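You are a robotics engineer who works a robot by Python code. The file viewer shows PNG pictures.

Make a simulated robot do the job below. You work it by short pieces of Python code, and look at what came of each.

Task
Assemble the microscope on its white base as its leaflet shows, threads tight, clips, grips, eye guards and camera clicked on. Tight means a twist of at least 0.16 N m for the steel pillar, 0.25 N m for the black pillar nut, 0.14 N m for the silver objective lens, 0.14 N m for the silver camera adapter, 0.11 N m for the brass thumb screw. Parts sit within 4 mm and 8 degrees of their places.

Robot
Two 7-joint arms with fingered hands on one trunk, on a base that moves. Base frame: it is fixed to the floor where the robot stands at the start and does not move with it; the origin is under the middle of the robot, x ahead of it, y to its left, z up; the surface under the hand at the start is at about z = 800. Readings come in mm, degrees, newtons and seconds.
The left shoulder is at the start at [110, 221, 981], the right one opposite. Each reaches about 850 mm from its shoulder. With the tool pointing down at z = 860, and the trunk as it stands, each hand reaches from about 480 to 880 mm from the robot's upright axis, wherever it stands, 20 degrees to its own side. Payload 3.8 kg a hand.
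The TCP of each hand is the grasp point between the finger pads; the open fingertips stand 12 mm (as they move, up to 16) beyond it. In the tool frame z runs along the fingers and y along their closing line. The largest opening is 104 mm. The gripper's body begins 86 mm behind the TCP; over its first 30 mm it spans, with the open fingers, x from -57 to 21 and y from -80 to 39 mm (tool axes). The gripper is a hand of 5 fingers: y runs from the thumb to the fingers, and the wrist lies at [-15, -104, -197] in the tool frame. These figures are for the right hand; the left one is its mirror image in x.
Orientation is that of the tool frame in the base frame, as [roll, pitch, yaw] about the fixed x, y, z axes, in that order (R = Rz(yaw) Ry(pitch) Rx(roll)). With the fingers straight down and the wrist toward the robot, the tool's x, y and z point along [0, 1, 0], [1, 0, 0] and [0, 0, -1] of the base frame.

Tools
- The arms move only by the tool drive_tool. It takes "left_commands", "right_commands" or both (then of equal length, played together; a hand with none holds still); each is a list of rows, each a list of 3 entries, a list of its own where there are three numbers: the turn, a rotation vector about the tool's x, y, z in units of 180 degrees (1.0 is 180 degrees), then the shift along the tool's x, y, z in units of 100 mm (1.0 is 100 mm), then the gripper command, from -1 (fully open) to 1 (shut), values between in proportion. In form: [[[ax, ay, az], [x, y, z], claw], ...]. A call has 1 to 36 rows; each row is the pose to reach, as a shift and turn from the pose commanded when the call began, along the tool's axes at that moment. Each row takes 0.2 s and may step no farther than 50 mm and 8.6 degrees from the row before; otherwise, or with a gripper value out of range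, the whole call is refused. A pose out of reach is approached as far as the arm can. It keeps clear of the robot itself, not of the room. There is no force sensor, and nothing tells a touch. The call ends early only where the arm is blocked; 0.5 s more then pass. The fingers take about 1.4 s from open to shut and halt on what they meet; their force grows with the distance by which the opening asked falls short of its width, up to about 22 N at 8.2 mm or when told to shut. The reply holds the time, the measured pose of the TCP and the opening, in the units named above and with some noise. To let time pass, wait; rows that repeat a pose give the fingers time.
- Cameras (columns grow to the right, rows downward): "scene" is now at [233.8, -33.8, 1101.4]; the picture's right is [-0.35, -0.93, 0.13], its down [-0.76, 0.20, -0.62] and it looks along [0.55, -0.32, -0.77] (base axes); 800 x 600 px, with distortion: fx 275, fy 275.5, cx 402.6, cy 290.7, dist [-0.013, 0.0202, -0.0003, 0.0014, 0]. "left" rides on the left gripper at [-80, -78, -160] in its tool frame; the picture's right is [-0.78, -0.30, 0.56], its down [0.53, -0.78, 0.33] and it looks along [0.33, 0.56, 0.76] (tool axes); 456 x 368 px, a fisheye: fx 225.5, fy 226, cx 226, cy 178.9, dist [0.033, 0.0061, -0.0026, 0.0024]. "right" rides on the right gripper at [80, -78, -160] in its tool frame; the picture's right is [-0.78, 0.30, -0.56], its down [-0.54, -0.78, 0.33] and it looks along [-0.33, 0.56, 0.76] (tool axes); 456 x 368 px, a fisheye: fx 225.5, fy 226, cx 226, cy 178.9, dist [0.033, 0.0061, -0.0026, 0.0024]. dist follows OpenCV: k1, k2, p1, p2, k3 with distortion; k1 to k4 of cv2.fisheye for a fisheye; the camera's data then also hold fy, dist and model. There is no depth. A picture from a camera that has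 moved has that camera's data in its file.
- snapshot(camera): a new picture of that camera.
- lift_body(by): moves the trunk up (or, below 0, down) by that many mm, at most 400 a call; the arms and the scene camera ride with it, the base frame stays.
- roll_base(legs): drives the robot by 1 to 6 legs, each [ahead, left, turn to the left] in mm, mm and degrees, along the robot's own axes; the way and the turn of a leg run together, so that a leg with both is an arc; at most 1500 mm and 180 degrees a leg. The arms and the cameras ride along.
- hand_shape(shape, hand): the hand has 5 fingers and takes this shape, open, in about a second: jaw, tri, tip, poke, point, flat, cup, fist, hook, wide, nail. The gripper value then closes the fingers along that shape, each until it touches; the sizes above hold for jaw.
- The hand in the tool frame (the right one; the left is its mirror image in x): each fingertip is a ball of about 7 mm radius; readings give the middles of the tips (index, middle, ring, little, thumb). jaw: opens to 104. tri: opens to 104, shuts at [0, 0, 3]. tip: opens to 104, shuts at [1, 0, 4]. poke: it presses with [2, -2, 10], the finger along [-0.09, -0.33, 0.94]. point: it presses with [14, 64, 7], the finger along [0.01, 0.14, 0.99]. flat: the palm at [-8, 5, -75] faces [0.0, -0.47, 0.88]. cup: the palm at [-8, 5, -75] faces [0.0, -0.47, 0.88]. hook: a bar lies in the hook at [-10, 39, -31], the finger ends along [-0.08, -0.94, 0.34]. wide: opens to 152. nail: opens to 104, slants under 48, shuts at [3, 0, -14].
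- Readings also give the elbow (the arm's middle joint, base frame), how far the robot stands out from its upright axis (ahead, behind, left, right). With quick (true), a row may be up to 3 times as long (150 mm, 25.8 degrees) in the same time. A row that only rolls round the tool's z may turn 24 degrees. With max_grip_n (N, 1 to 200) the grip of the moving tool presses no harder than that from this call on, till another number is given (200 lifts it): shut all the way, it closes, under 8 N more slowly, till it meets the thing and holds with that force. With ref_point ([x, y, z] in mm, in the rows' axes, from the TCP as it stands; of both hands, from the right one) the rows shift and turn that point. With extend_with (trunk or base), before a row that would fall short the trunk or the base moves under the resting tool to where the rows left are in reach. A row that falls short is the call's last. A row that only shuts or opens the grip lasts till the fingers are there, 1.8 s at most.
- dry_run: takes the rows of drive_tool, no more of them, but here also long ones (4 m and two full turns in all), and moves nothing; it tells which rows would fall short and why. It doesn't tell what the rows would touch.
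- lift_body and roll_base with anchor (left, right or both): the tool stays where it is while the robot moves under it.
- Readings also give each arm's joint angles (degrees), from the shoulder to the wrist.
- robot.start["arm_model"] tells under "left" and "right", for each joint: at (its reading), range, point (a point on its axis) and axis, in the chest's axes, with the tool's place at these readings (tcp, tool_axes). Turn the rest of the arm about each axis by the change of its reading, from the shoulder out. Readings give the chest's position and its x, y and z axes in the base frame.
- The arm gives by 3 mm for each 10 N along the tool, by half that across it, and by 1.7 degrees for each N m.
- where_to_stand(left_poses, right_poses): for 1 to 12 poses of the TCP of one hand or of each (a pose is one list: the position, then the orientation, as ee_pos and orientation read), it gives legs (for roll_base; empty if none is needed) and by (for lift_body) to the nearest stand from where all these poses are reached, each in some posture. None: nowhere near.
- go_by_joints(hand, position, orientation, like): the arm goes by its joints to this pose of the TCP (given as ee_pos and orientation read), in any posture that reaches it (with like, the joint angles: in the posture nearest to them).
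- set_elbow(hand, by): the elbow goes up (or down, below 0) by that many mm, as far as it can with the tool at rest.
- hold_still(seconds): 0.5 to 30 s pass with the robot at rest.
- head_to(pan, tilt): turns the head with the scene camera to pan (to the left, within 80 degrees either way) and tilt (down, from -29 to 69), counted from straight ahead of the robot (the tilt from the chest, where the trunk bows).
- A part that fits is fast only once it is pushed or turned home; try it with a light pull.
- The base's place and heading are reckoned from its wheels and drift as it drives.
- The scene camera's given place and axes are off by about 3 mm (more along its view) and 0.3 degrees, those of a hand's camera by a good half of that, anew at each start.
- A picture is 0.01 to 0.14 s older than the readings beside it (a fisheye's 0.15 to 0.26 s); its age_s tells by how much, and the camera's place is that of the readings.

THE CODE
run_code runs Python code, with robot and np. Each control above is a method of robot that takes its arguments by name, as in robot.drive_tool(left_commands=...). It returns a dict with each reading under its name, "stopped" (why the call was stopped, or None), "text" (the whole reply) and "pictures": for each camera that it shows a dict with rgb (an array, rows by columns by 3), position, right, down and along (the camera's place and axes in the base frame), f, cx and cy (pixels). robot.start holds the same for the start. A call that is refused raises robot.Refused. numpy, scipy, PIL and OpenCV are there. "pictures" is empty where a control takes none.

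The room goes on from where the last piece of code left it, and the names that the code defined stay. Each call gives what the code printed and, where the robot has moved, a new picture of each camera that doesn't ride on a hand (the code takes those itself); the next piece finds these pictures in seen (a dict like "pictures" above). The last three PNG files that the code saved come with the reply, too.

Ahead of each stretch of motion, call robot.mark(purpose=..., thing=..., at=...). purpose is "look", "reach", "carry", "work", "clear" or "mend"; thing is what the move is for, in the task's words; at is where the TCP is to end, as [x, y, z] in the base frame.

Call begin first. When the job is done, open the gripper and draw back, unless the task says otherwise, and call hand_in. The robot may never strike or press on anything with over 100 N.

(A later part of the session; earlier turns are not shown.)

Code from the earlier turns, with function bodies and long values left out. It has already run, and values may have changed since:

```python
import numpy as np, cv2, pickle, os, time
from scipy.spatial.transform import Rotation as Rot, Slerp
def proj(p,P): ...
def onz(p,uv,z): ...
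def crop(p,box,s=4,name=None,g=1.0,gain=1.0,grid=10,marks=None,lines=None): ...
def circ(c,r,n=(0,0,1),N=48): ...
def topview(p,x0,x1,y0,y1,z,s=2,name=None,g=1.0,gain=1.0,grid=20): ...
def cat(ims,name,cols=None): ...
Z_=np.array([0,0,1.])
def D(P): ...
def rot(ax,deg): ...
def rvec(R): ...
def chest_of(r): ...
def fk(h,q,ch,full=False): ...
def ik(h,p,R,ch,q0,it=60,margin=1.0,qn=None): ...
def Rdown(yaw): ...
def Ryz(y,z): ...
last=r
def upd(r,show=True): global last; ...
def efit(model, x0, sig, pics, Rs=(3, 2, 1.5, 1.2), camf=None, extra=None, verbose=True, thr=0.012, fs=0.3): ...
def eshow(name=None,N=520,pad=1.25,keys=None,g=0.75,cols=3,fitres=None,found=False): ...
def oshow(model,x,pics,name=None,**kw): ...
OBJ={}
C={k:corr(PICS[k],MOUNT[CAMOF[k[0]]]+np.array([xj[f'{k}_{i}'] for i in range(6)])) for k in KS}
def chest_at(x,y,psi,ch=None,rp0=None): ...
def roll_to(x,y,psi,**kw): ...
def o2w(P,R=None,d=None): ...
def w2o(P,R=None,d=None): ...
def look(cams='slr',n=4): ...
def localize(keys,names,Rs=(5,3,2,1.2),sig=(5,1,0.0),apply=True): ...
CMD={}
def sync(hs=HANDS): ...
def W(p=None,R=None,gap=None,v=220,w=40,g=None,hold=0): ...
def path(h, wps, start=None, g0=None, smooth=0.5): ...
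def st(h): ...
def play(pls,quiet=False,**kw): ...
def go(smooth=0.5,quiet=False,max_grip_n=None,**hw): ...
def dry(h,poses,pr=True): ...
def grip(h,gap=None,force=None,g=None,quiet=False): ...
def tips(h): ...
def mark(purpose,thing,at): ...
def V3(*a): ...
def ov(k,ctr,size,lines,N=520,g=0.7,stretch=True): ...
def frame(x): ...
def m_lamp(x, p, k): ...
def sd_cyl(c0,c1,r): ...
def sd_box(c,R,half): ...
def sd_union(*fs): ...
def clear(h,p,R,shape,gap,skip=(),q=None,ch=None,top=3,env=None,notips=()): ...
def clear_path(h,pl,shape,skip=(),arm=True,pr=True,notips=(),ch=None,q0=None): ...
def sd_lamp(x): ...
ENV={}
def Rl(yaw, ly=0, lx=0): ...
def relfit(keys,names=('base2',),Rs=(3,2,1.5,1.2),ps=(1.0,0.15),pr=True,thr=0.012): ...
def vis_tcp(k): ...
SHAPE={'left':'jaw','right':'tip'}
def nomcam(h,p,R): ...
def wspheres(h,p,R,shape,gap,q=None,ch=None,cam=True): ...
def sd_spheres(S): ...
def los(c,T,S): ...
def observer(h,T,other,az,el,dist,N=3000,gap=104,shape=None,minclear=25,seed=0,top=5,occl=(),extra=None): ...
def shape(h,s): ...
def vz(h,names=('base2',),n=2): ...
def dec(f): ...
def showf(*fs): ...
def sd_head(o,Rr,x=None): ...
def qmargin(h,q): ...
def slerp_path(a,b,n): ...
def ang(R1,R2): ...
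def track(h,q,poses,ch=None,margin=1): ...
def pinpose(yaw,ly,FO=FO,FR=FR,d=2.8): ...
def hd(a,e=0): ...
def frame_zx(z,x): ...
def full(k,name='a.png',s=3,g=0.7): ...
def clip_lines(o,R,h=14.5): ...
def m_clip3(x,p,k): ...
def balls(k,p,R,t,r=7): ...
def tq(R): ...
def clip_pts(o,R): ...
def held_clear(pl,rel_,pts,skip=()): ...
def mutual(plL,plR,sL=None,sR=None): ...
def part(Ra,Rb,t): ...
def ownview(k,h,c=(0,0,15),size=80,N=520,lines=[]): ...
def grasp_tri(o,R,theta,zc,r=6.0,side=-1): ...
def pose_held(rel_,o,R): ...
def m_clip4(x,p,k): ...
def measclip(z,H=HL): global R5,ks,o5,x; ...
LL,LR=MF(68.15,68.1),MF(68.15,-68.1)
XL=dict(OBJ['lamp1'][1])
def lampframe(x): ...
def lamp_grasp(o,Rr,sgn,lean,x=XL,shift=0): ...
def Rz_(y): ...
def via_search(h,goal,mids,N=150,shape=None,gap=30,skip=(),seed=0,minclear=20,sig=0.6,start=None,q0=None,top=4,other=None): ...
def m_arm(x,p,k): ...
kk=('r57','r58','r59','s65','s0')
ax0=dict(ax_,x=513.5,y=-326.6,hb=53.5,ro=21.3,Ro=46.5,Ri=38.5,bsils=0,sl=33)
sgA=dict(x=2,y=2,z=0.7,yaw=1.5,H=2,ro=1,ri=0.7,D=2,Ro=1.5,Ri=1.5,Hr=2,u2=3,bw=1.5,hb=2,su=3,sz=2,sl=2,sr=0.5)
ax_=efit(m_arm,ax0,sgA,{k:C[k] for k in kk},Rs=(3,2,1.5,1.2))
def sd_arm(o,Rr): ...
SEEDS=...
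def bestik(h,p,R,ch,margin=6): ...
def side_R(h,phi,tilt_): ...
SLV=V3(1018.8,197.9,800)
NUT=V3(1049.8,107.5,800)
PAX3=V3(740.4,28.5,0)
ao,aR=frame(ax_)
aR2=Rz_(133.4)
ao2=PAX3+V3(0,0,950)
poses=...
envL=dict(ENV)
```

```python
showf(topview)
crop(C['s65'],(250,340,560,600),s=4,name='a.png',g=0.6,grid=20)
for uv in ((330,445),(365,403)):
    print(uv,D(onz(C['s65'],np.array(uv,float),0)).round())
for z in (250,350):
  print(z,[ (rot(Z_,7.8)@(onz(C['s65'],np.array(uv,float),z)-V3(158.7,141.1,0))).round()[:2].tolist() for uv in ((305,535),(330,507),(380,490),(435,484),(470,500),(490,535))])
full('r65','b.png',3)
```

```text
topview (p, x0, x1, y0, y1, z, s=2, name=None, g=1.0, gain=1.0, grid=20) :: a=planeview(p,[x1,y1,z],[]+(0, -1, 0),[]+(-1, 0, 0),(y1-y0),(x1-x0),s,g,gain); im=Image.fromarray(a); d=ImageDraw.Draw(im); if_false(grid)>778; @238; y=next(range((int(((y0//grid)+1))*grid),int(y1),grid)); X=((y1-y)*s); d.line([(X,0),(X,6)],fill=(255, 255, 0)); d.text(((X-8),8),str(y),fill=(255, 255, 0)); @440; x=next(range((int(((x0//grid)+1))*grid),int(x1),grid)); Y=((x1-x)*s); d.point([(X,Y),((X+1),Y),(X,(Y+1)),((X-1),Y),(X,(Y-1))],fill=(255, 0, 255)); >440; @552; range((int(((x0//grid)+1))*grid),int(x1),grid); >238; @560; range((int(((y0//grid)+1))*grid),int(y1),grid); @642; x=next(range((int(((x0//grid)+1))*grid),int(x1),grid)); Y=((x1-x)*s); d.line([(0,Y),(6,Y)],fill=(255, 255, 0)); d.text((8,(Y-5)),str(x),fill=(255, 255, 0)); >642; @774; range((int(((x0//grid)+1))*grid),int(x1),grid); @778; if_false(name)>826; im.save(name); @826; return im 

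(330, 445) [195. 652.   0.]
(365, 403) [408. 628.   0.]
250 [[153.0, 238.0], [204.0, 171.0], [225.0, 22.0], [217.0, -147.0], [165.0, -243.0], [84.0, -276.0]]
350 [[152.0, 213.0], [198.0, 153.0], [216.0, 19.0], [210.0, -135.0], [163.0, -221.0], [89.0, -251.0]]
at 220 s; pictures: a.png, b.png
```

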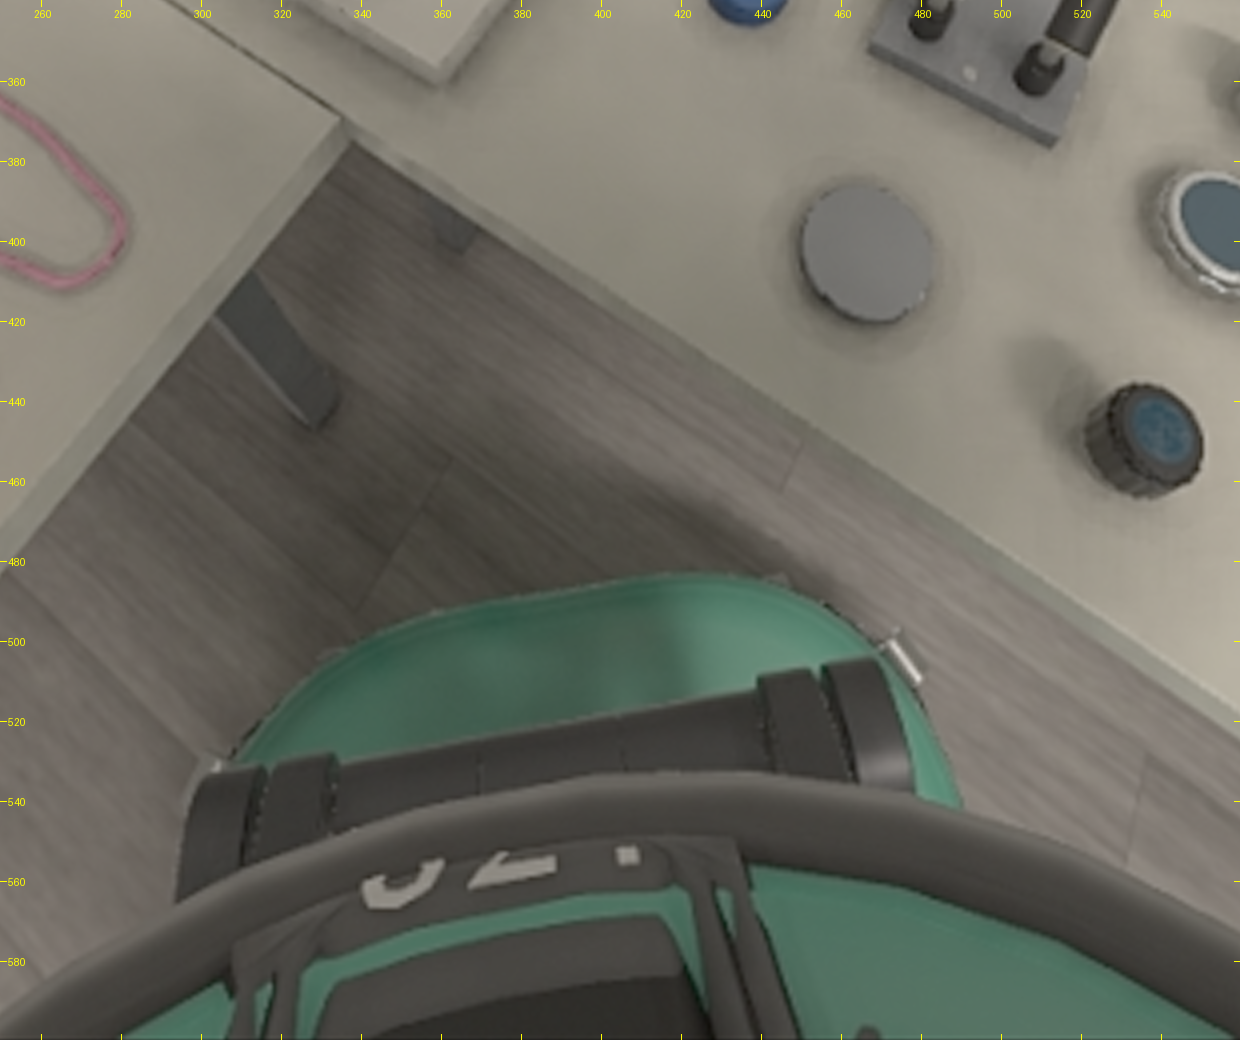

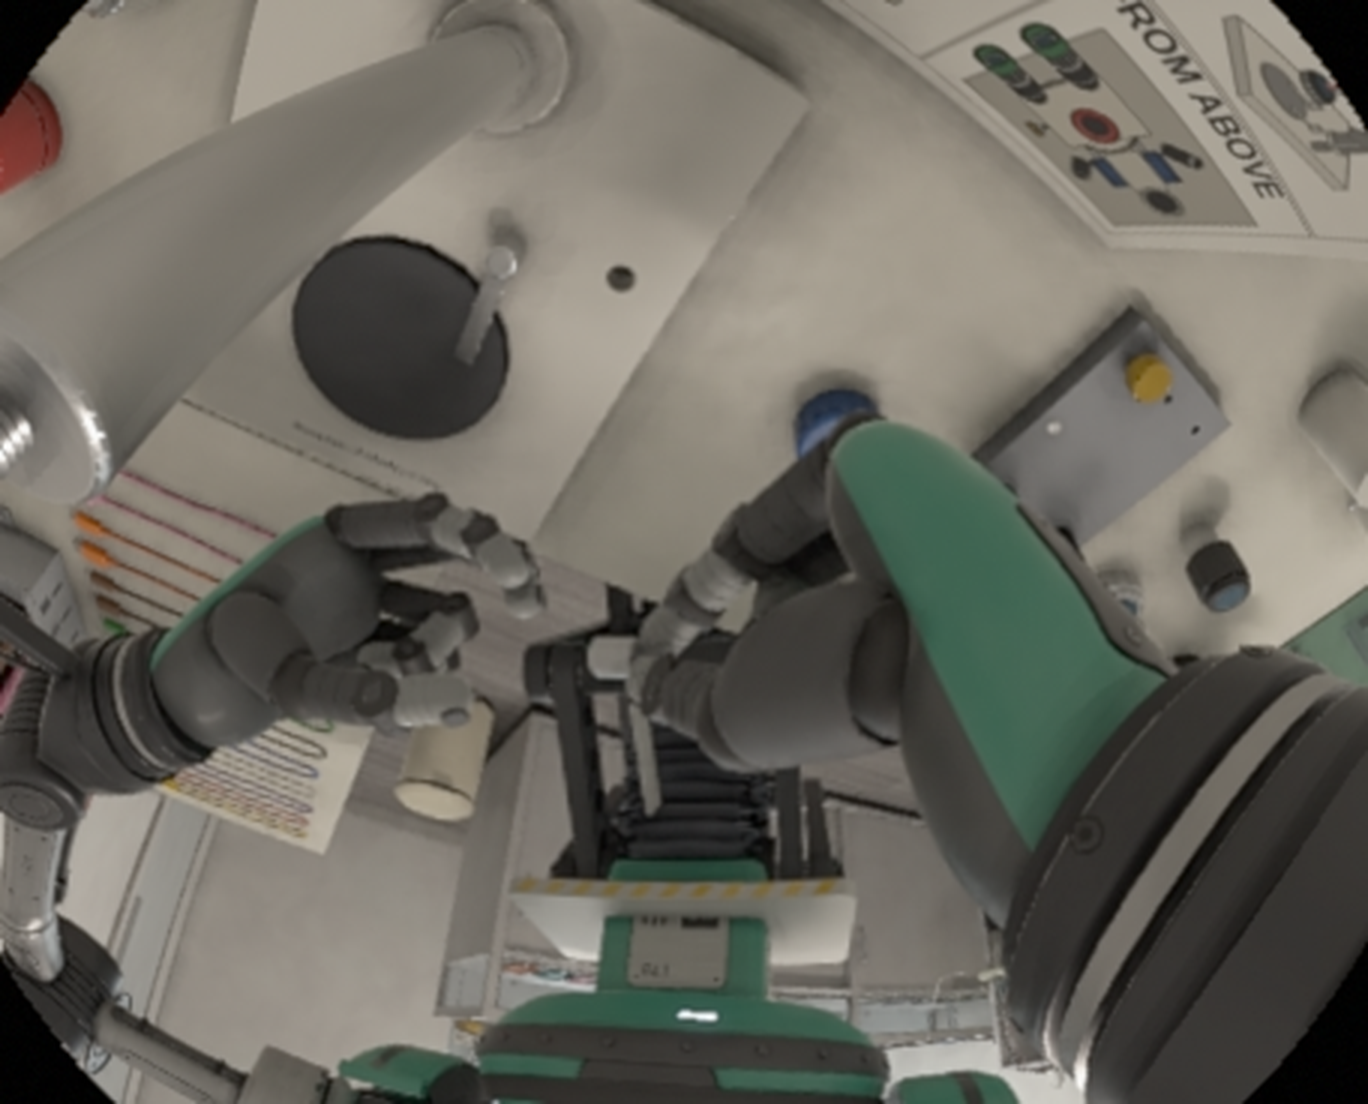

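```python
mark('clear','stage clip',CMD['left'][0]+V3(0,0,90))
grip('left',gap=20)
p,R=CMD['left']
go(left=[W(p+V3(0,0,22),v=45)],smooth=0.3)
r=upd(robot.lift_body(by=90)); print(r['stopped']); sync(); st('left'); st('right')
print(last['chest position'],last['chest axes'],last['trunk travel left (down, up)'])
# sweep check of the riding right hand
x0,y0,p0_=last['robot x, y, heading']; pR0,RR0=CMD['right']; qR=np.array(last['right_joint angles']); w=[]
for t_ in np.linspace(0,1,9):
    st_=(x0+(256-x0)*t_,y0+(160-y0)*t_,p0_+(-44-p0_)*t_); Q=rot(Z_,st_[2]-p0_)
    w.append(clear('right',Q@(pR0-V3(x0,y0,0))+V3(st_[0],st_[1],0),Q@RR0,'tip',24,q=qR,ch=chest_at(*st_),top=1)[0])
print(w)
```

```text
l t 221.2 p [715.67  87.06 834.71] z [0.08, 0.008, -0.997] yaw 6.0 err [-1.33 -2.62 -0.08] [ 0.05  0.06 -0.16] gap 20.5 q [112, 13, -128, 95, -125, 62, -67] elb [523, 352, 1210]
l t 222.3 p [715.87  88.56 858.21] z [0.08, 0.008, -0.997] yaw 6.0 err [-1.13 -1.12  1.42] [ 0.05  0.06 -0.16] gap 20.8 q [114, 14, -127, 97, -123, 63, -69] elb [519, 359, 1223]
None
l t 223.9 p [716.97  89.07 947.71] z [0.08, 0.01, -0.997] yaw 6.0 err [0. 0. 0.] [0. 0. 0.] gap 20.8 q [101, 17, -119, 90, -127, 66, -77] elb [501, 376, 1279]
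r t 223.9 p [568.74  32.86 976.31] z [0.255, 0.966, -0.048] yaw 169.8 err [0. 0. 0.] [0. 0. 0.] gap 22.3 q [54, 54, -69, 99, 123, -63, 138] elb [278, -324, 1139]
[141.5, 140.4, 1254.3] [[0.9896, -0.1354, -0.0482], [0.1356, 0.9908, 0.0001], [0.0477, -0.0067, 0.9988]] [-324.0, 132.0]
[(65.1, 'leaflet', 'cam'), (51.5, 'leaflet', 'cam'), (44.3, 'lamp1', 'index'), (37.3, 'lamp1', 'index'), (37.8, 'lamp1', 'index'), (38.8, 'lamp1', 'index'), (41.5, 'lamp1', 'index'), (46.6, 'lamp1', 'index'), (47.1, 'lamp2', 'index')]
at 224 s; pictures: scene
```

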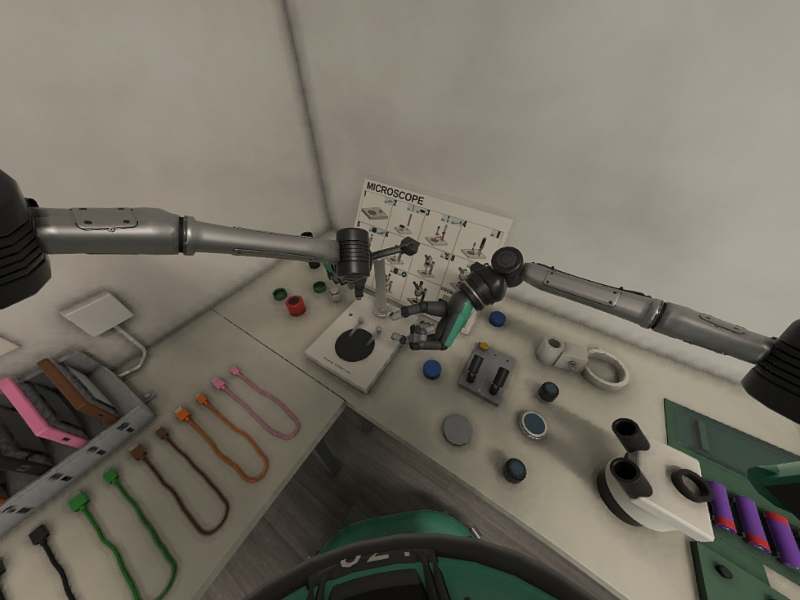

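```python
st_=(264,158,-43); c_=chest_at(*st_); print(D(V3(264,158,0)))
print('nut pick',[y for y in range(-90,90,15) if bestik('left',NUT+V3(0,0,14),Rdown(y),c_,3)[0]<1],[y for y in range(-90,90,15) if bestik('left',NUT+V3(0,0,14),Rl(y,0,-10),c_,3)[0]<1],[y for y in range(-90,90,15) if bestik('left',NUT+V3(0,0,14),Rl(y,0,10),c_,3)[0]<1])
print([(nm,int(bestik(h,p,R,c_)[0])) for h,nm,p,R in poses])
pG,RG=lamp_grasp(*frame(OBJ['lamp1'][1]),-1,25)
mark('reach','lamp',pG)
r=roll_to(*st_,anchor='left'); print(r['stopped'],last['robot x, y, heading'])
r=upd(robot.head_to(pan=22,tilt=48))
sync(); st('left'); st('right')
ks=look('slr',4)
x=localize(ks[:2],('base2','pillar','holder','blue1','cam','sleeve','ep2','lamp1','lamp2'),sig=(5,1,1.0)); sync()
```

```text
[ 66.59 300.38   0.  ]
nut pick [-45, -30, -15, 0, 15, 30] [-15, 0] [-45, -30, -15, 0, 15, 30]
[('lamp1', 0), ('lamp2', 0), ('LL', 0), ('LR', 0), ('slv', 0), ('slvhi', 54), ('slvlo', 0), ('nut', 0), ('nutlean', 0), ('arm1', 0), ('armhi1', 78), ('armlo1', 78), ('arm-1', 11), ('armhi-1', 0), ('armlo-1', 0)]
None [264.5, 156.6, -43.5]
l t 230.8 p [716.57  88.36 948.61] z [0.082, 0.005, -0.997] yaw 5.8 err [0. 0. 0.] [0. 0. 0.] gap 20.8 q [110, 60, -131, 136, -137, 92, -48] elb [718, 367, 1280]
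r t 230.8 p [ 536.62 -168.98  977.51] z [0.77, 0.636, -0.046] yaw 134.0 err [0. 0. 0.] [0. 0. 0.] gap 22.3 q [54, 54, -69, 99, 123, -63, 138] elb [92, -287, 1139]
dx=-0.51±0.05 dy=-0.18±0.05 dz=-1.61±0.10 dpsi=0.31±0.01
   {'s81': (446, 545, 0.15), 'l81': (188, 545, 0.28)}
at 231 s; pictures: scene
```

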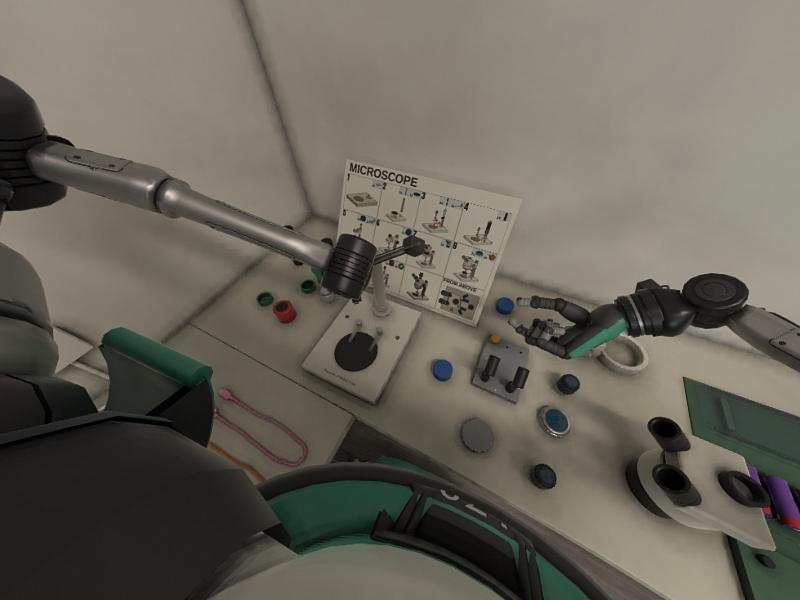

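```python
relfit([ks[0]],names=('base2','holder','ep2','blue1','arm'))
for nm in ('lamp1','lamp2'):
    x=efit(m_lamp,OBJ[nm][1],dict(x=1,y=1,yaw=2),{ks[0]:C[ks[0]]})
preG=pG-RG[:,2]*50
vs=via_search('right',(preG,RG),[(520,-150,990),(530,-130,975)],N=300,sig=1.2,shape='tri',gap=60,top=4)
p2,R2=lamp_grasp(LL+V3(0,0,14),Rz_(178.4),-1,25)
e,q2=bestik('right',p2,R2,chest_of(last))
oth=wspheres('right',p2,R2,'tri',20,q=q2)
p3,R3=lamp_grasp(LR+V3(0,0,14),Rz_(88.4),-1,25); oth3=wspheres('right',p3,R3,'tri',20,q=bestik('right',p3,R3,chest_of(last))[1])
def extra(p,R):
    c=nomcam('left',p,R); S=wspheres('left',p,R,'tri',21,cam=False); uv=proj(c,LR[None])[0]
    return (0 if los(c['position'],LR+V3(0,0,8),S)>10 and np.hypot(*(uv-[226,179]))<200 and 20<uv[1]<348 else 2)
obs=observer('left',LL+V3(0,0,8),oth,(70,150),(12,40),(170,300),N=5000,gap=21,occl=('pillar','clipL'),top=6,extra=extra)
```

```text
s81 [-1.18  0.81  0.37  0.08  0.08  0.  ] n 307 / 385 med 0.13
x=502.45±0.15 y=-117.70±0.19 yaw=132.53±0.79
   {'s81': (58, 59, 0.1)}
x=464.25±0.13 y=-153.38±0.18 yaw=132.38±0.70
   {'s81': (54, 59, 0.09)}
0 221 [ 530. -130.  975.] z [ 0.35  0.91 -0.22] y [ 0.1  -0.26 -0.96] [ 65.  57. -91. 138.  37. -48.  -1.] (29.4, 'lamp2', 'middle')
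1 225 [ 530. -130.  975.] z [-0.12  0.25 -0.96] y [ 0.72 -0.64 -0.26] [  86.   54. -111.  138.   34.  -41.   12.] (35.0, 'lamp2', 'tipT')
2 227 [ 530. -130.  975.] z [ 0.46  0.7  -0.55] y [ 0.07 -0.64 -0.77] [  81.   55. -107.  138.   35.  -43.    9.] (31.3, 'lamp2', 'middle')
3 228 [ 520. -150.  990.] z [0.23 0.97 0.02] y [ 0.57 -0.12 -0.81] [ 50.  56. -76. 138.  38. -52.  -9.] (31.3, 'lamp2', 'middle')
0 6.43 [763. 183. 866.] z [ 0.29 -0.82 -0.49] y [ 0.24 -0.44  0.87] uv [290. 221.] az el d [122.  12. 250.] (31.4, 'other', 'index')
1 6.46 [789. 166. 849.] z [ 0.2  -0.77 -0.6 ] y [ 0.14 -0.59  0.8 ] uv [289. 196.] az el d [113.  14. 226.] (25.5, 'desk', 'tipT')
2 7.16 [786. 196. 882.] z [ 0.11 -0.87 -0.49] y [ 0.5  -0.37  0.78] uv [307. 240.] az el d [113.  23. 263.] (37.9, 'cam', 'little')
3 7.26 [752. 214. 919.] z [ 0.16 -0.95 -0.25] y [ 0.31 -0.19  0.93] uv [297. 282.] az el d [117.  15. 291.] (27.1, 'desk', 'wrist')
4 7.27 [802. 170. 891.] z [-0.07 -0.9  -0.42] y [ 0.44 -0.41  0.8 ] uv [304. 261.] az el d [102.  24. 249.] (41.6, 'cam', 'palm')
5 7.31 [790. 136. 866.] z [ 0.   -0.81 -0.58] y [ 0.75 -0.38  0.54] uv [277. 257.] az el d [117.  39. 215.] (28.3, 'base', 'tipT')
at 231 s; pictures: none, as the robot has not moved
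```

```python
RS=side_R('left',-20,42); print(ang(RS,CMD['left'][1]))
def obs2(h,Ts,others,box,Rs,N=4000,gap=21,sig=0.5,minclear=25,avoid_az=None,top=5,seed=0,env=None,occl=('pillar',),wd=1/100,we=1/25):
    rng=np.random.default_rng(seed); out=[]; ch=chest_of(last); p0,R0=CMD[h]; env=env or ENV
    envo=dict(env,other=sd_spheres(np.vstack(others)))
    for i in range(N):
        R=Rot.from_rotvec(rng.normal(size=3)*sig).as_matrix()@part(Rs[0],Rs[-1],rng.uniform()); p=rng.uniform(box[0],box[1])
        c=nomcam(h,p,R); cp=c['position']; ok=True; sc=0; info=[]
        for T in Ts:
            v=T-cp
            if v@c['along']<0.5*np.linalg.norm(v): ok=False;break
            uv=proj(c,T[None])[0]
            if not(25<uv[0]<431 and 22<uv[1]<346 and np.hypot(*(uv-[226,179]))<212): ok=False;break
            d=np.linalg.norm(v); el=np.degrees(np.arcsin(-v[2]/d)); az=np.degrees(np.arctan2(-v[1],-v[0])); sc+=(d*wd+abs(el)*we)/len(Ts); info.append((int(az),int(el),int(d)))
            if avoid_az is not None and len(info)==1: sc+=2*abs(np.cos(np.radians(az-avoid_az)))
        if not ok: continue
        S=wspheres(h,p,R,SHAPE[h],gap,cam=False)
        if any(los(cp,T,S)<12 or los(cp,T,o)<2 or any(env[n](np.linspace(cp,T,40)[:-2]).min()<2 for n in occl) for T,o in zip(Ts,others)): continue
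        cl=clear(h,p,R,SHAPE[h],gap,env=envo,top=1)[0]
        if cl[0]<minclear: continue
        rotc=ang(R,Rs[0])+(ang(R,Rs[-1]) if len(Rs)>1 else 0)
        out.append((sc+rotc/45+np.linalg.norm(p-p0)/200,p,R,info,rotc))
    out.sort(key=lambda t:t[0]); res=[]
    for sc,p,R,info,rotc in out[:80]:
        q,e=track(h,np.array(last[h+'_joint angles']),slerp_path(CMD[h],(p,R),4),margin=3)
        if e>1: continue
        cl=clear(h,p,R,SHAPE[h],gap,env=envo,q=q,top=1)[0]
        if cl[0]<minclear: continue
        res.append((p,R)); print(len(res)-1,round(sc,1),p.round(),'rot',int(rotc),'z',R[:,2].round(2),'y',R[:,1].round(2),info,cl,q.round())
        if len(res)>=top: break
    return res
obs=obs2('left',[LL+V3(0,0,8),LR+V3(0,0,8)],[oth,oth3],((650,120,850),(950,350,980)),[CMD['left'][1],RS],N=40000,sig=0.7,avoid_az=-152)
print('only LL'); obsb=obs2('left',[LL+V3(0,0,8)],[np.vstack([oth])],((650,120,850),(950,350,980)),[CMD['left'][1],RS],N=20000,sig=0.6,avoid_az=-152)
```

```text
76.82225314876197
only LL
0 8.1 [827. 121. 903.] rot 110 z [-0.26  0.19 -0.95] y [ 0.8   0.59 -0.1 ] [(-53, 52, 264)] (29.0, 'other', 'wrist') [ 102.   51. -126.   94. -105.   90.  -62.]
at 231 s; pictures: none, as the robot has not moved
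```

```python
SG=SLV+V3(0,0,102); preS=SG-RS[:,2]*75
wL=[W(V3(760,135,985),part(CMD['left'][1],RS,0.2),v=160),W(V3(880,205,985),part(CMD['left'][1],RS,0.7),v=160),W(preS,RS,gap=62,v=140)]
plL=path('left',wL)
print(clear('right',*CMD['right'],'tri',104))
wR=[W(vs[1][0]+V3(0,0,8),vs[1][1],gap=70,v=150,w=42),W(preG,RG,gap=36,v=150,w=42)]
plR=path('right',wR,g0=-1,smooth=0.7)
a=clear_path('left',plL,'tri'); b=clear_path('right',plR,'tri'); mutual(plL,plR,'tri','tri')
dry('left',plL); dry('right',plR)
```

```text
[(21.9, 'lamp2', 'middle'), (23.4, 'lamp1', 'middle'), (98.1, 'screw', 'tipI')]
left clear [(35.8, 'pillar', 'index', 0), (51.1, 'sleeve', 'tipI', 12), (95.5, 'wall', 'tipI', 12), (106.0, 'clipL', 'tipT', 0), (107.3, 'leaflet', 'tipT', 12)] ik 0.1 rows 13
right clear [(22.5, 'lamp2', 'middle', 0), (23.9, 'lamp1', 'tipM', 0), (94.8, 'screw', 'tipI', 4), (102.8, 'holder', 'tipI', 2), (103.1, 'ep2', 'index', 0)] ik 0.0 rows 31
mutual (186.6, 0, (np.int64(95), np.int64(21)))
left dry: every row is in reach
right dry: right hand would fall short: row 25, 26, 27, 28, 29, 30, 31 (row 25: joint 5, 7 at its end (1 is at the shoulder); short by 1.0 mm and 92.0 degrees; another posture of the arm reaches the last pose; with extend_with the robot looks for a place from which the rows are in reach)
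at 231 s; pictures: scene
```

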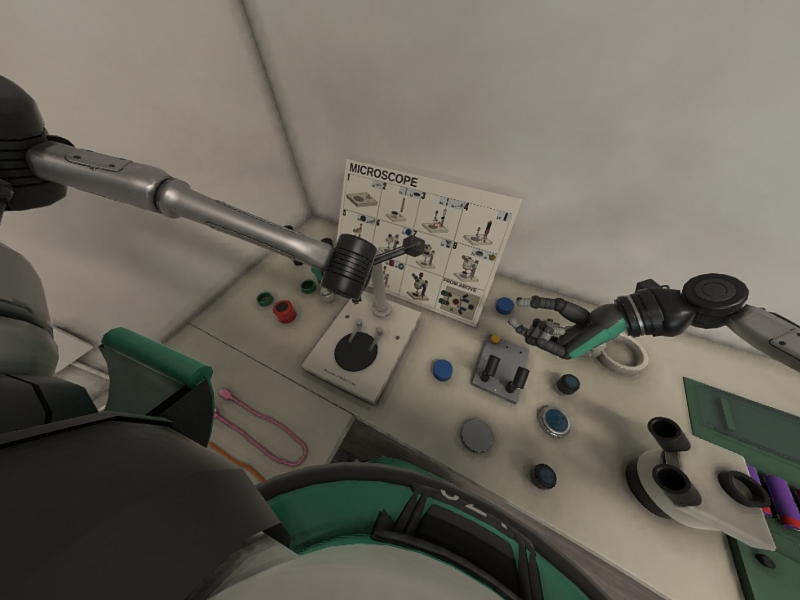

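```python
def jpath(h,q0,q1,n,bump=None,ch=None):
    ch=ch or chest_of(last); out=[]
    for t in np.linspace(0,1,n+1)[1:]:
        q=q0+(q1-q0)*t+(0 if bump is None else np.array(bump)*np.sin(np.pi*t))
        out.append(o2w(*fk(h,q,ch)[:2]))
    return out
q0=np.array(last['right_joint angles']); q1,e=ik('right',*w2o(preG,RG),chest_of(last),np.array([86,54,-111,138,34,-41,12.]),it=100); print(q1.round(),e)
for bump6 in (0,-15):
    jp=jpath('right',q0,q1,6,bump=[0,0,0,0,0,bump6,0])
    print([x[0].round().tolist() for x in jp], [round(ang(a[1],b[1])) for a,b in zip([CMD['right']]+jp,jp)])
    p0=CMD['right'][0]
    wR=[W(p0+(preG-p0)*t+V3(0,0,25*np.sin(np.pi*t)),x[1],gap=104-68*t,v=150,w=42) for t,x in zip(np.linspace(0,1,7)[1:],jp)]
    wR[-1]=W(preG,RG,gap=36,v=150,w=42)
    plR=path('right',wR,g0=-1,smooth=0.6)
    clear_path('right',plR,'tri'); t=dry('right',plR)
    if 'every row' in t: break
```

```text
[  86.   54. -111.  138.   34.  -41.   12.] 0.02949503595666804
[[524.0, -137.0, 961.0], [507.0, -115.0, 943.0], [490.0, -104.0, 927.0], [479.0, -102.0, 918.0], [477.0, -102.0, 921.0], [482.0, -96.0, 939.0]] [36, 37, 37, 37, 37, 37]
right clear [(22.3, 'lamp2', 'middle', 0), (23.8, 'lamp1', 'middle', 0), (96.9, 'screw', 'tipI', 2), (102.9, 'ep2', 'index', 0), (103.3, 'holder', 'tipI', 0)] ik 0.0 rows 30
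right dry: right hand would fall short: row 24, 25, 26, 27, 28, 29, 30 (row 24: joint 5, 7 at its end (1 is at the shoulder); short by 1.0 mm and 103.0 degrees; another posture of the arm reaches the last pose; with extend_with the robot looks for a place from which the rows are in reach)
[[498.0, -130.0, 951.0], [461.0, -116.0, 924.0], [439.0, -120.0, 905.0], [440.0, -128.0, 900.0], [459.0, -123.0, 911.0], [482.0, -96.0, 939.0]] [37, 36, 36, 36, 38, 39]
right clear [(22.4, 'lamp2', 'middle', 0), (23.9, 'lamp1', 'tipM', 0), (97.9, 'screw', 'tipI', 1), (103.0, 'ep2', 'index', 0), (103.4, 'holder', 'tipI', 0)] ik 0.1 rows 30
right dry: right hand would fall short: row 24, 25, 26, 27, 28, 29, 30 (row 24: joint 5, 7 at its end (1 is at the shoulder); short by 1.0 mm and 102.0 degrees; another posture of the arm reaches the last pose; with extend_with the robot looks for a place from which the rows are in reach)
at 231 s; pictures: scene
```

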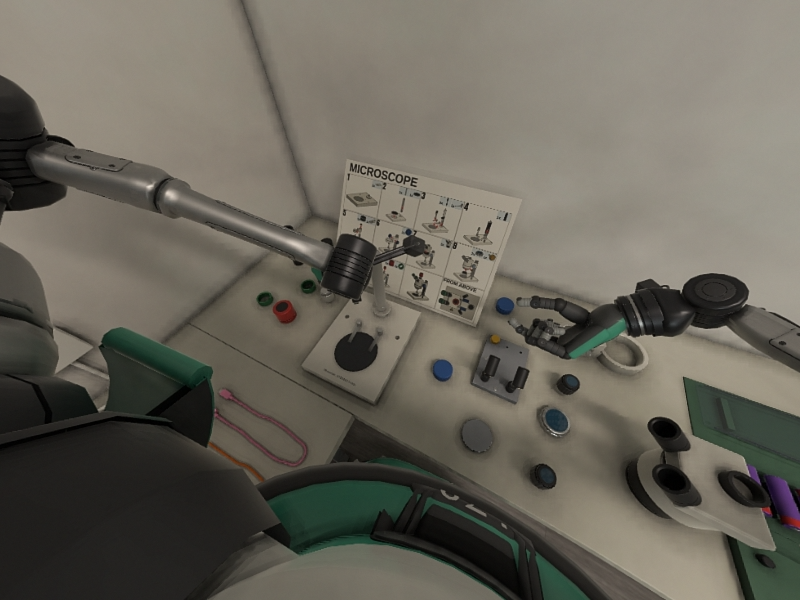

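```python
def torows(h,pl,start=None):
    p0,R0=start or CMD[h]; rows=[]; prev=np.zeros(3)
    for p,R,g in pl:
        rv=rvec(R0.T@R); n=np.linalg.norm(rv)
        if n>1e-6:
            alt=rv*(1-2*np.pi/n)
            if np.linalg.norm(alt-prev)<np.linalg.norm(rv-prev): rv=alt
        prev=rv; rows.append([(rv/np.pi).tolist(),(R0.T@(p-p0)/100).tolist(),float(np.clip(g,-1,1))])
    return rows
jp=jpath('right',q0,q1,6,bump=[0,0,0,0,0,8,0])
print([round(ang(a[1],b[1])) for a,b in zip([CMD['right']]+jp,jp)])
wR=[W(p0+(preG-p0)*t+V3(0,0,25*np.sin(np.pi*t)),x[1],gap=104-68*t,v=150,w=42) for t,x in zip(np.linspace(0,1,7)[1:],jp)]
wR[-1]=W(preG,RG,gap=36,v=150,w=42)
plR=path('right',wR,g0=-1,smooth=0.6)
print([round(np.linalg.norm(r[0]),2) for r in torows('right',plR)])
clear_path('right',plR,'tri'); t=dry('right',plR)
```

```text
[36, 37, 38, 38, 38, 37]
[np.float64(0.01), np.float64(0.03), np.float64(0.07), np.float64(0.11), np.float64(0.16), np.float64(0.21), np.float64(0.25), np.float64(0.3), np.float64(0.34), np.float64(0.39), np.float64(0.44), np.float64(0.48), np.float64(0.53), np.float64(0.57), np.float64(0.62), np.float64(0.66), np.float64(0.71), np.float64(0.75), np.float64(0.8), np.float64(0.84), np.float64(0.89), np.float64(0.93), np.float64(0.98), np.float64(1.02), np.float64(1.07), np.float64(1.11), np.float64(1.16), np.float64(1.19), np.float64(1.22), np.float64(1.22)]
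right clear [(22.2, 'lamp2', 'middle', 0), (23.7, 'lamp1', 'middle', 0), (96.4, 'screw', 'tipI', 2), (102.8, 'ep2', 'index', 0), (103.3, 'holder', 'tipI', 0)] ik 0.0 rows 30
right dry: every row is in reach
at 231 s; pictures: scene
```

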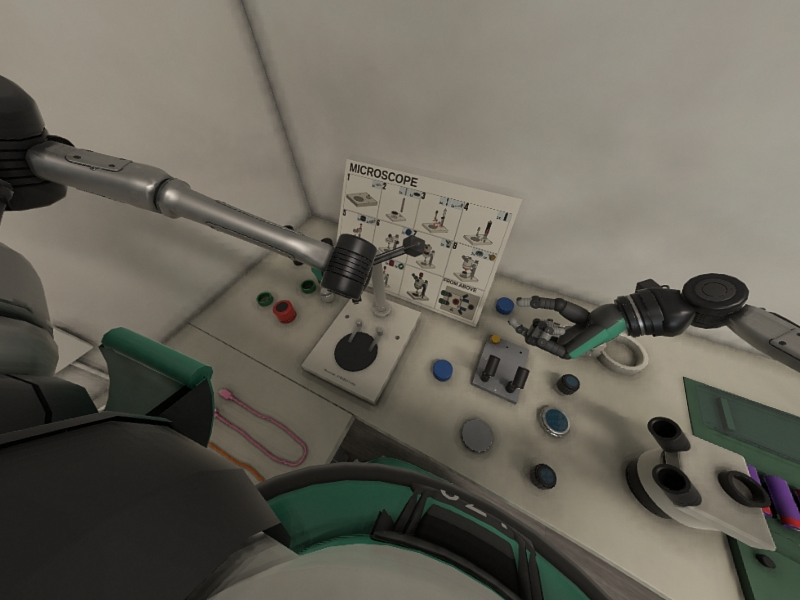

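```python
shape('right','tri')
ok=play({'right':plR,'left':plL})
ks=look('slr',4)
relfit([ks[0]],names=('base2','holder','ep2','blue1','arm'))
cat([full(k,None,2) for k in ks[1:]],'a.png')
```

```text
r t 238.1 p [482.28 -94.1  939.29] z [0.288, -0.312, -0.906] yaw 42.3 err [0.09 1.65 0.51] [ 0.05 -0.2   0.24] gap 36.5 q [61, 57, -87, 138, 38, -49, -3] elb [88, -295, 1155]
l t 238.1 p [966.43 217.38 950.99] z [0.696, -0.251, -0.673] yaw 69.9 err [ 0.01  0.42 -1.19] [ 0.36  0.19 -0.1 ] gap 60.2 q [96, 77, -124, 107, -156, 83, 2] elb [692, 441, 1240]
s82 [-0.71 -0.36  0.04 -0.01  0.04 -0.02] n 245 / 385 med 0.14
at 238 s; pictures: scene, a.png
```

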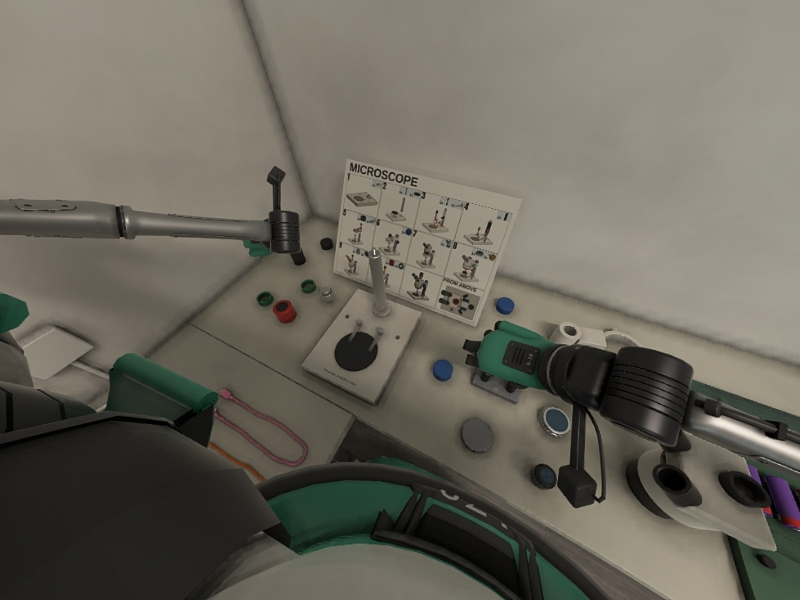

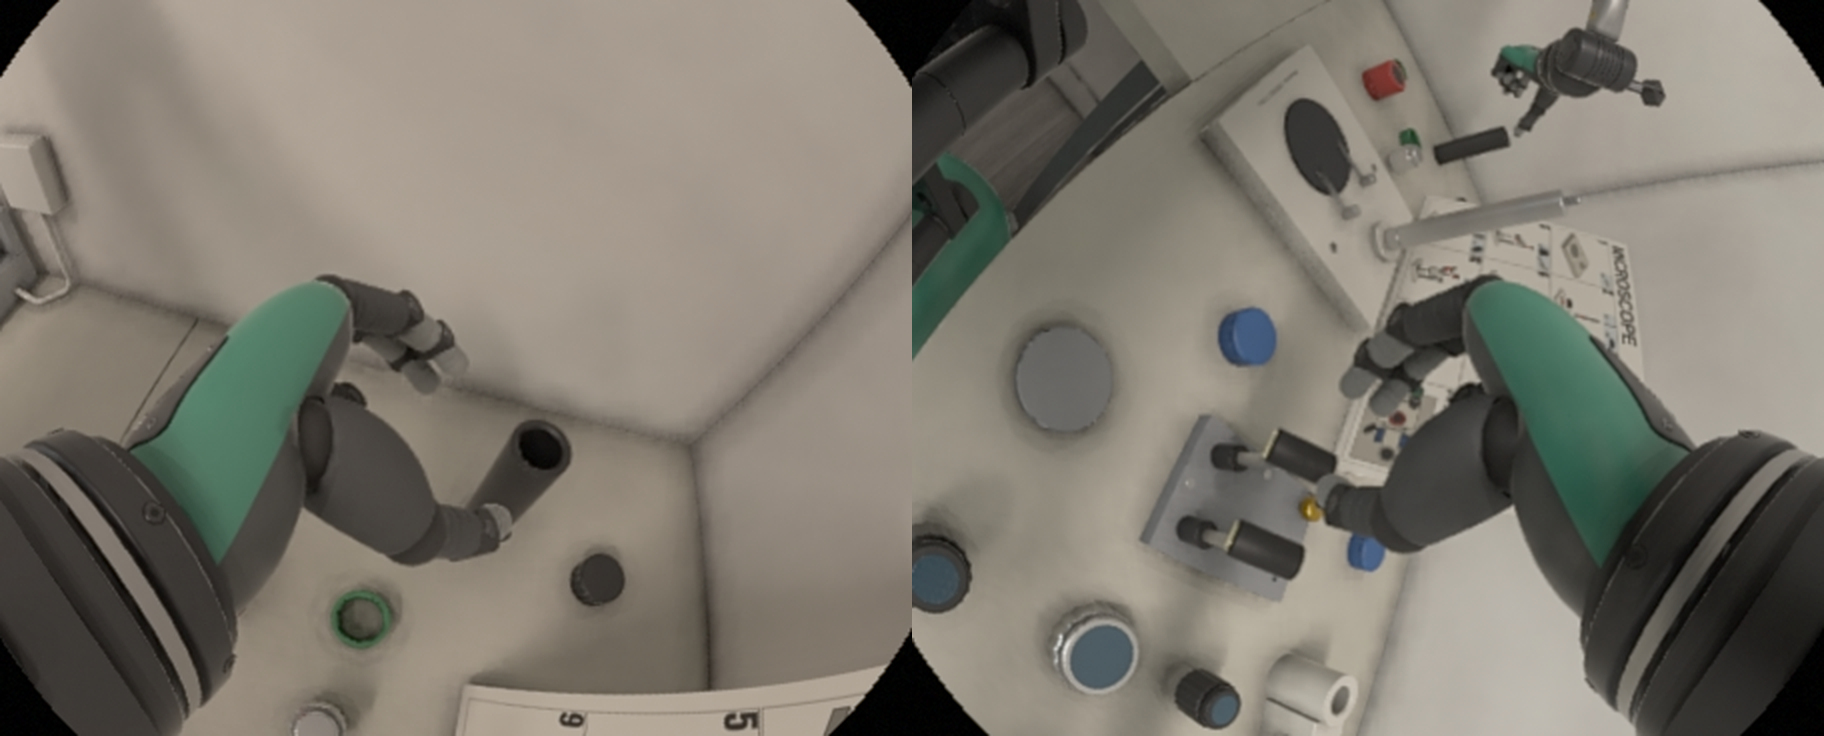

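```python
kr=ks[2]
relfit([kr],names=('base2','holder','ep2','blue1','pillar','blue2'))
print(vis_tcp(kr)[0]-CMD['right'][0])
for nm in ('lamp1','lamp2'):
    x=efit(m_lamp,dict(OBJ[nm][1],el=37),dict(x=1,y=1,z=0.7,yaw=2,el=3,hz=1,ha=1,hl=1,hr=0.3,fr=0.3,sr=0.3),{k:C[k] for k in (kr,'s81','s65','s0')})
    OBJ[nm]=(m_lamp,x,OBJ[nm][2],(kr,'s81','s65','s0'))
    if nm=='lamp1': eshow('a.png',N=400,cols=4)
```

```text
r82 [ 0.2  -1.49  0.04 -0.41  0.02  0.67] n 239 / 369 med 0.16
[-0.48  0.73  0.63]
x=502.69±0.16 y=-118.43±0.11 z=812.43±0.30 yaw=132.39±0.40 el=34.39±0.86 hz=77.80±0.31 ha=7.62±0.21 hl=33.35±0.19 hr=9.67±0.06 fr=8.56±0.07 sr=3.87±0.12
   {'r82': (53, 59, 0.17), 's81': (59, 59, 0.17), 's65': (57, 59, 0.08), 's0': (58, 59, 0.15)}
x=464.40±0.14 y=-153.86±0.14 z=812.07±0.31 yaw=132.68±0.30 el=33.05±0.94 hz=78.22±0.35 ha=7.92±0.25 hl=33.34±0.18 hr=9.66±0.05 fr=8.61±0.06 sr=4.11±0.10
   {'r82': (58, 59, 0.1), 's81': (56, 59, 0.13), 's65': (58, 59, 0.09), 's0': (59, 59, 0.11)}
at 238 s; pictures: a.png
```

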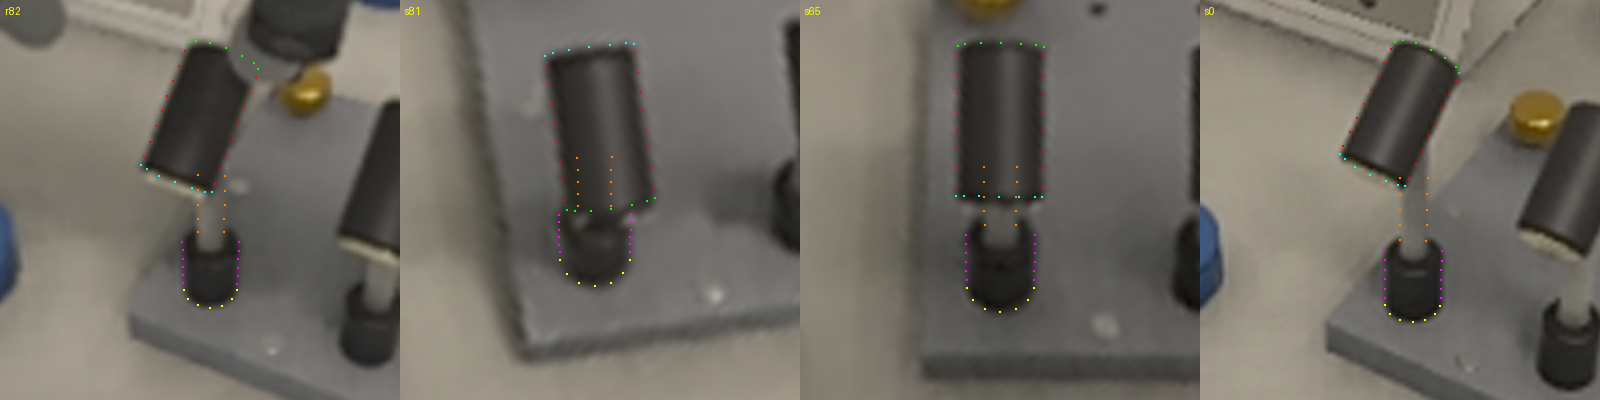

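```python
XL=dict(XL,el=34.5,hz=78.0,ha=7.8,hl=33.35,hr=9.67,fr=8.6,sr=4.0)
def lamp_grasp(o,Rr,sgn,lean,x=None,shift=0):
    x=x or XL; a,b,n=Rr.T; hc=o+n*x['hz']+a*x['ha']
    z=-(n*np.cos(np.radians(lean))+a*np.sin(np.radians(lean))); R=Ryz(sgn*b,z)
    return hc-R@V3(0,-0.4,2.6),R
off=vis_tcp(kr)[0]-CMD['right'][0]
o1,R1=frame(OBJ['lamp1'][1])
pG,RG=lamp_grasp(o1,R1,-1,27)
pl=path('right',[W(pG-off-RG[:,2]*20,RG,gap=33,v=70),W(pG-off,v=45)],smooth=0.4)
clear_path('right',pl,'tri',skip=('lamp1',))
play({'right':pl})
pv,k=vz('right',('base2','holder','ep2','blue1','pillar','blue2'),4); print(pv-pG)
if np.linalg.norm(pv-pG)<1.8:
    grip('right',force=10); print(tips('right')[[0,1,4]])
ks=look('sr',4); relfit([ks[0]],names=('base2','holder','ep2','blue1','arm'));relfit([ks[1]],names=('base2','holder','ep2','blue1','pillar','blue2'))
oshow(m_lamp,dict(XL,**{q:OBJ['lamp1'][1][q] for q in ('x','y','z','yaw')}),{k:C[k] for k in ks},'a.png',N=600)
```

```text
right clear [(8.1, 'lamp2', 'tipT', 6), (66.2, 'holder', 'tipI', 6), (73.3, 'blue1', 'tipI', 6), (78.1, 'desk', 'tipI', 6), (98.2, 'screw', 'tipM', 6)] ik 0.1 rows 7
r t 240.0 p [ 499.18 -111.71  892.99] z [0.303, -0.333, -0.893] yaw 42.3 err [1.77 0.55 0.87] [ 0.15  0.13 -0.09] gap 33.6 q [58, 54, -90, 130, 31, -43, -4] elb [93, -290, 1140]
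[ 0.33  1.23 -0.22]
r t 241.3 p [ 499.18 -111.71  892.89] z [0.303, -0.333, -0.893] yaw 42.3 err [1.77 0.55 0.77] [ 0.15  0.13 -0.09] gap 14.5 q [58, 54, -90, 130, 31, -43, -4] elb [93, -290, 1140]
[[  9.   12.9   4.8]
 [ -9.1  13.8   4. ]
 [  0.1 -17.1   3.2]]
s84 [-0.35  0.28 -0.37  0.05 -0.01 -0.06] n 276 / 385 med 0.16
r84 [-1.14 -2.32  0.23 -0.17  0.13  0.11] n 220 / 369 med 0.15
at 241 s; pictures: scene, a.png
```

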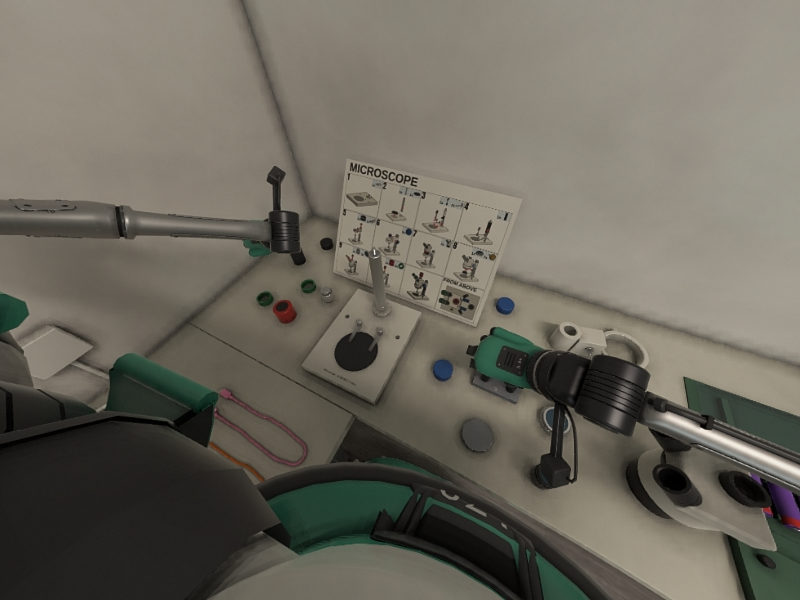

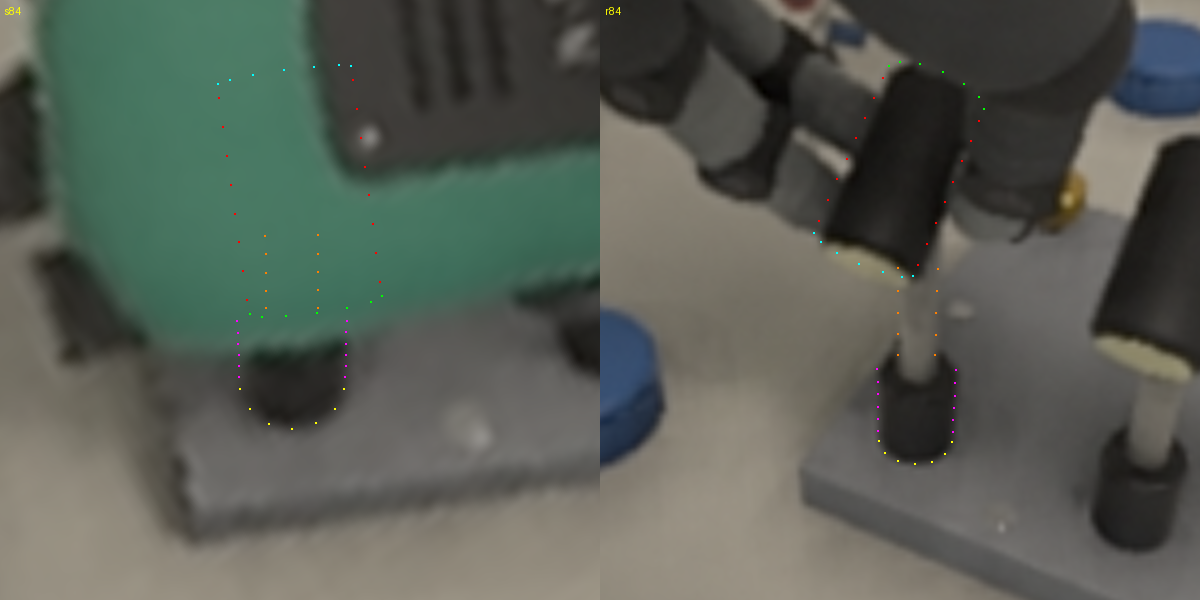

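```python
pT,RT=lamp_grasp(LL,Rz_(178.4),-1,27)
mark('carry','lamp',pT)
p,R=CMD['right']
go(right=[W(p+V3(-0.4,-0.4,8),v=25),W(p+V3(-0.5,-0.5,34),v=50)],smooth=0.4)
print(tips('right')[[0,1,4]])
ks=look('sr',6); relfit([ks[0]],names=('base2','holder','ep2','blue1','arm'));relfit([ks[1]],names=('base2','holder','ep2','blue1','pillar','blue2'))
cat([ov(k,o1+V3(0,0,55),130,[circ(o1+V3(0,0,34),8.6),circ(o1+V3(0,0,23),4.4),circ(o1,4.6)],N=700) for k in ks],'a.png')
```

```text
r t 243.2 p [ 496.29 -113.73  928.39] z [0.303, -0.333, -0.893] yaw 42.3 err [-0.62 -0.97  2.27] [ 0.15  0.13 -0.09] gap 13.2 q [62, 56, -88, 134, 36, -46, -4] elb [88, -296, 1155]
[[  8.5  13.5   4.2]
 [ -9.   13.3   4.6]
 [  0.1 -17.1   3.2]]
s85 [-0.91  0.07 -0.06  0.02  0.05 -0.03] n 256 / 385 med 0.15
r85 [-1.14 -0.78  0.58 -0.05  0.11  0.02] n 255 / 369 med 0.12
at 243 s; pictures: scene, a.png
```

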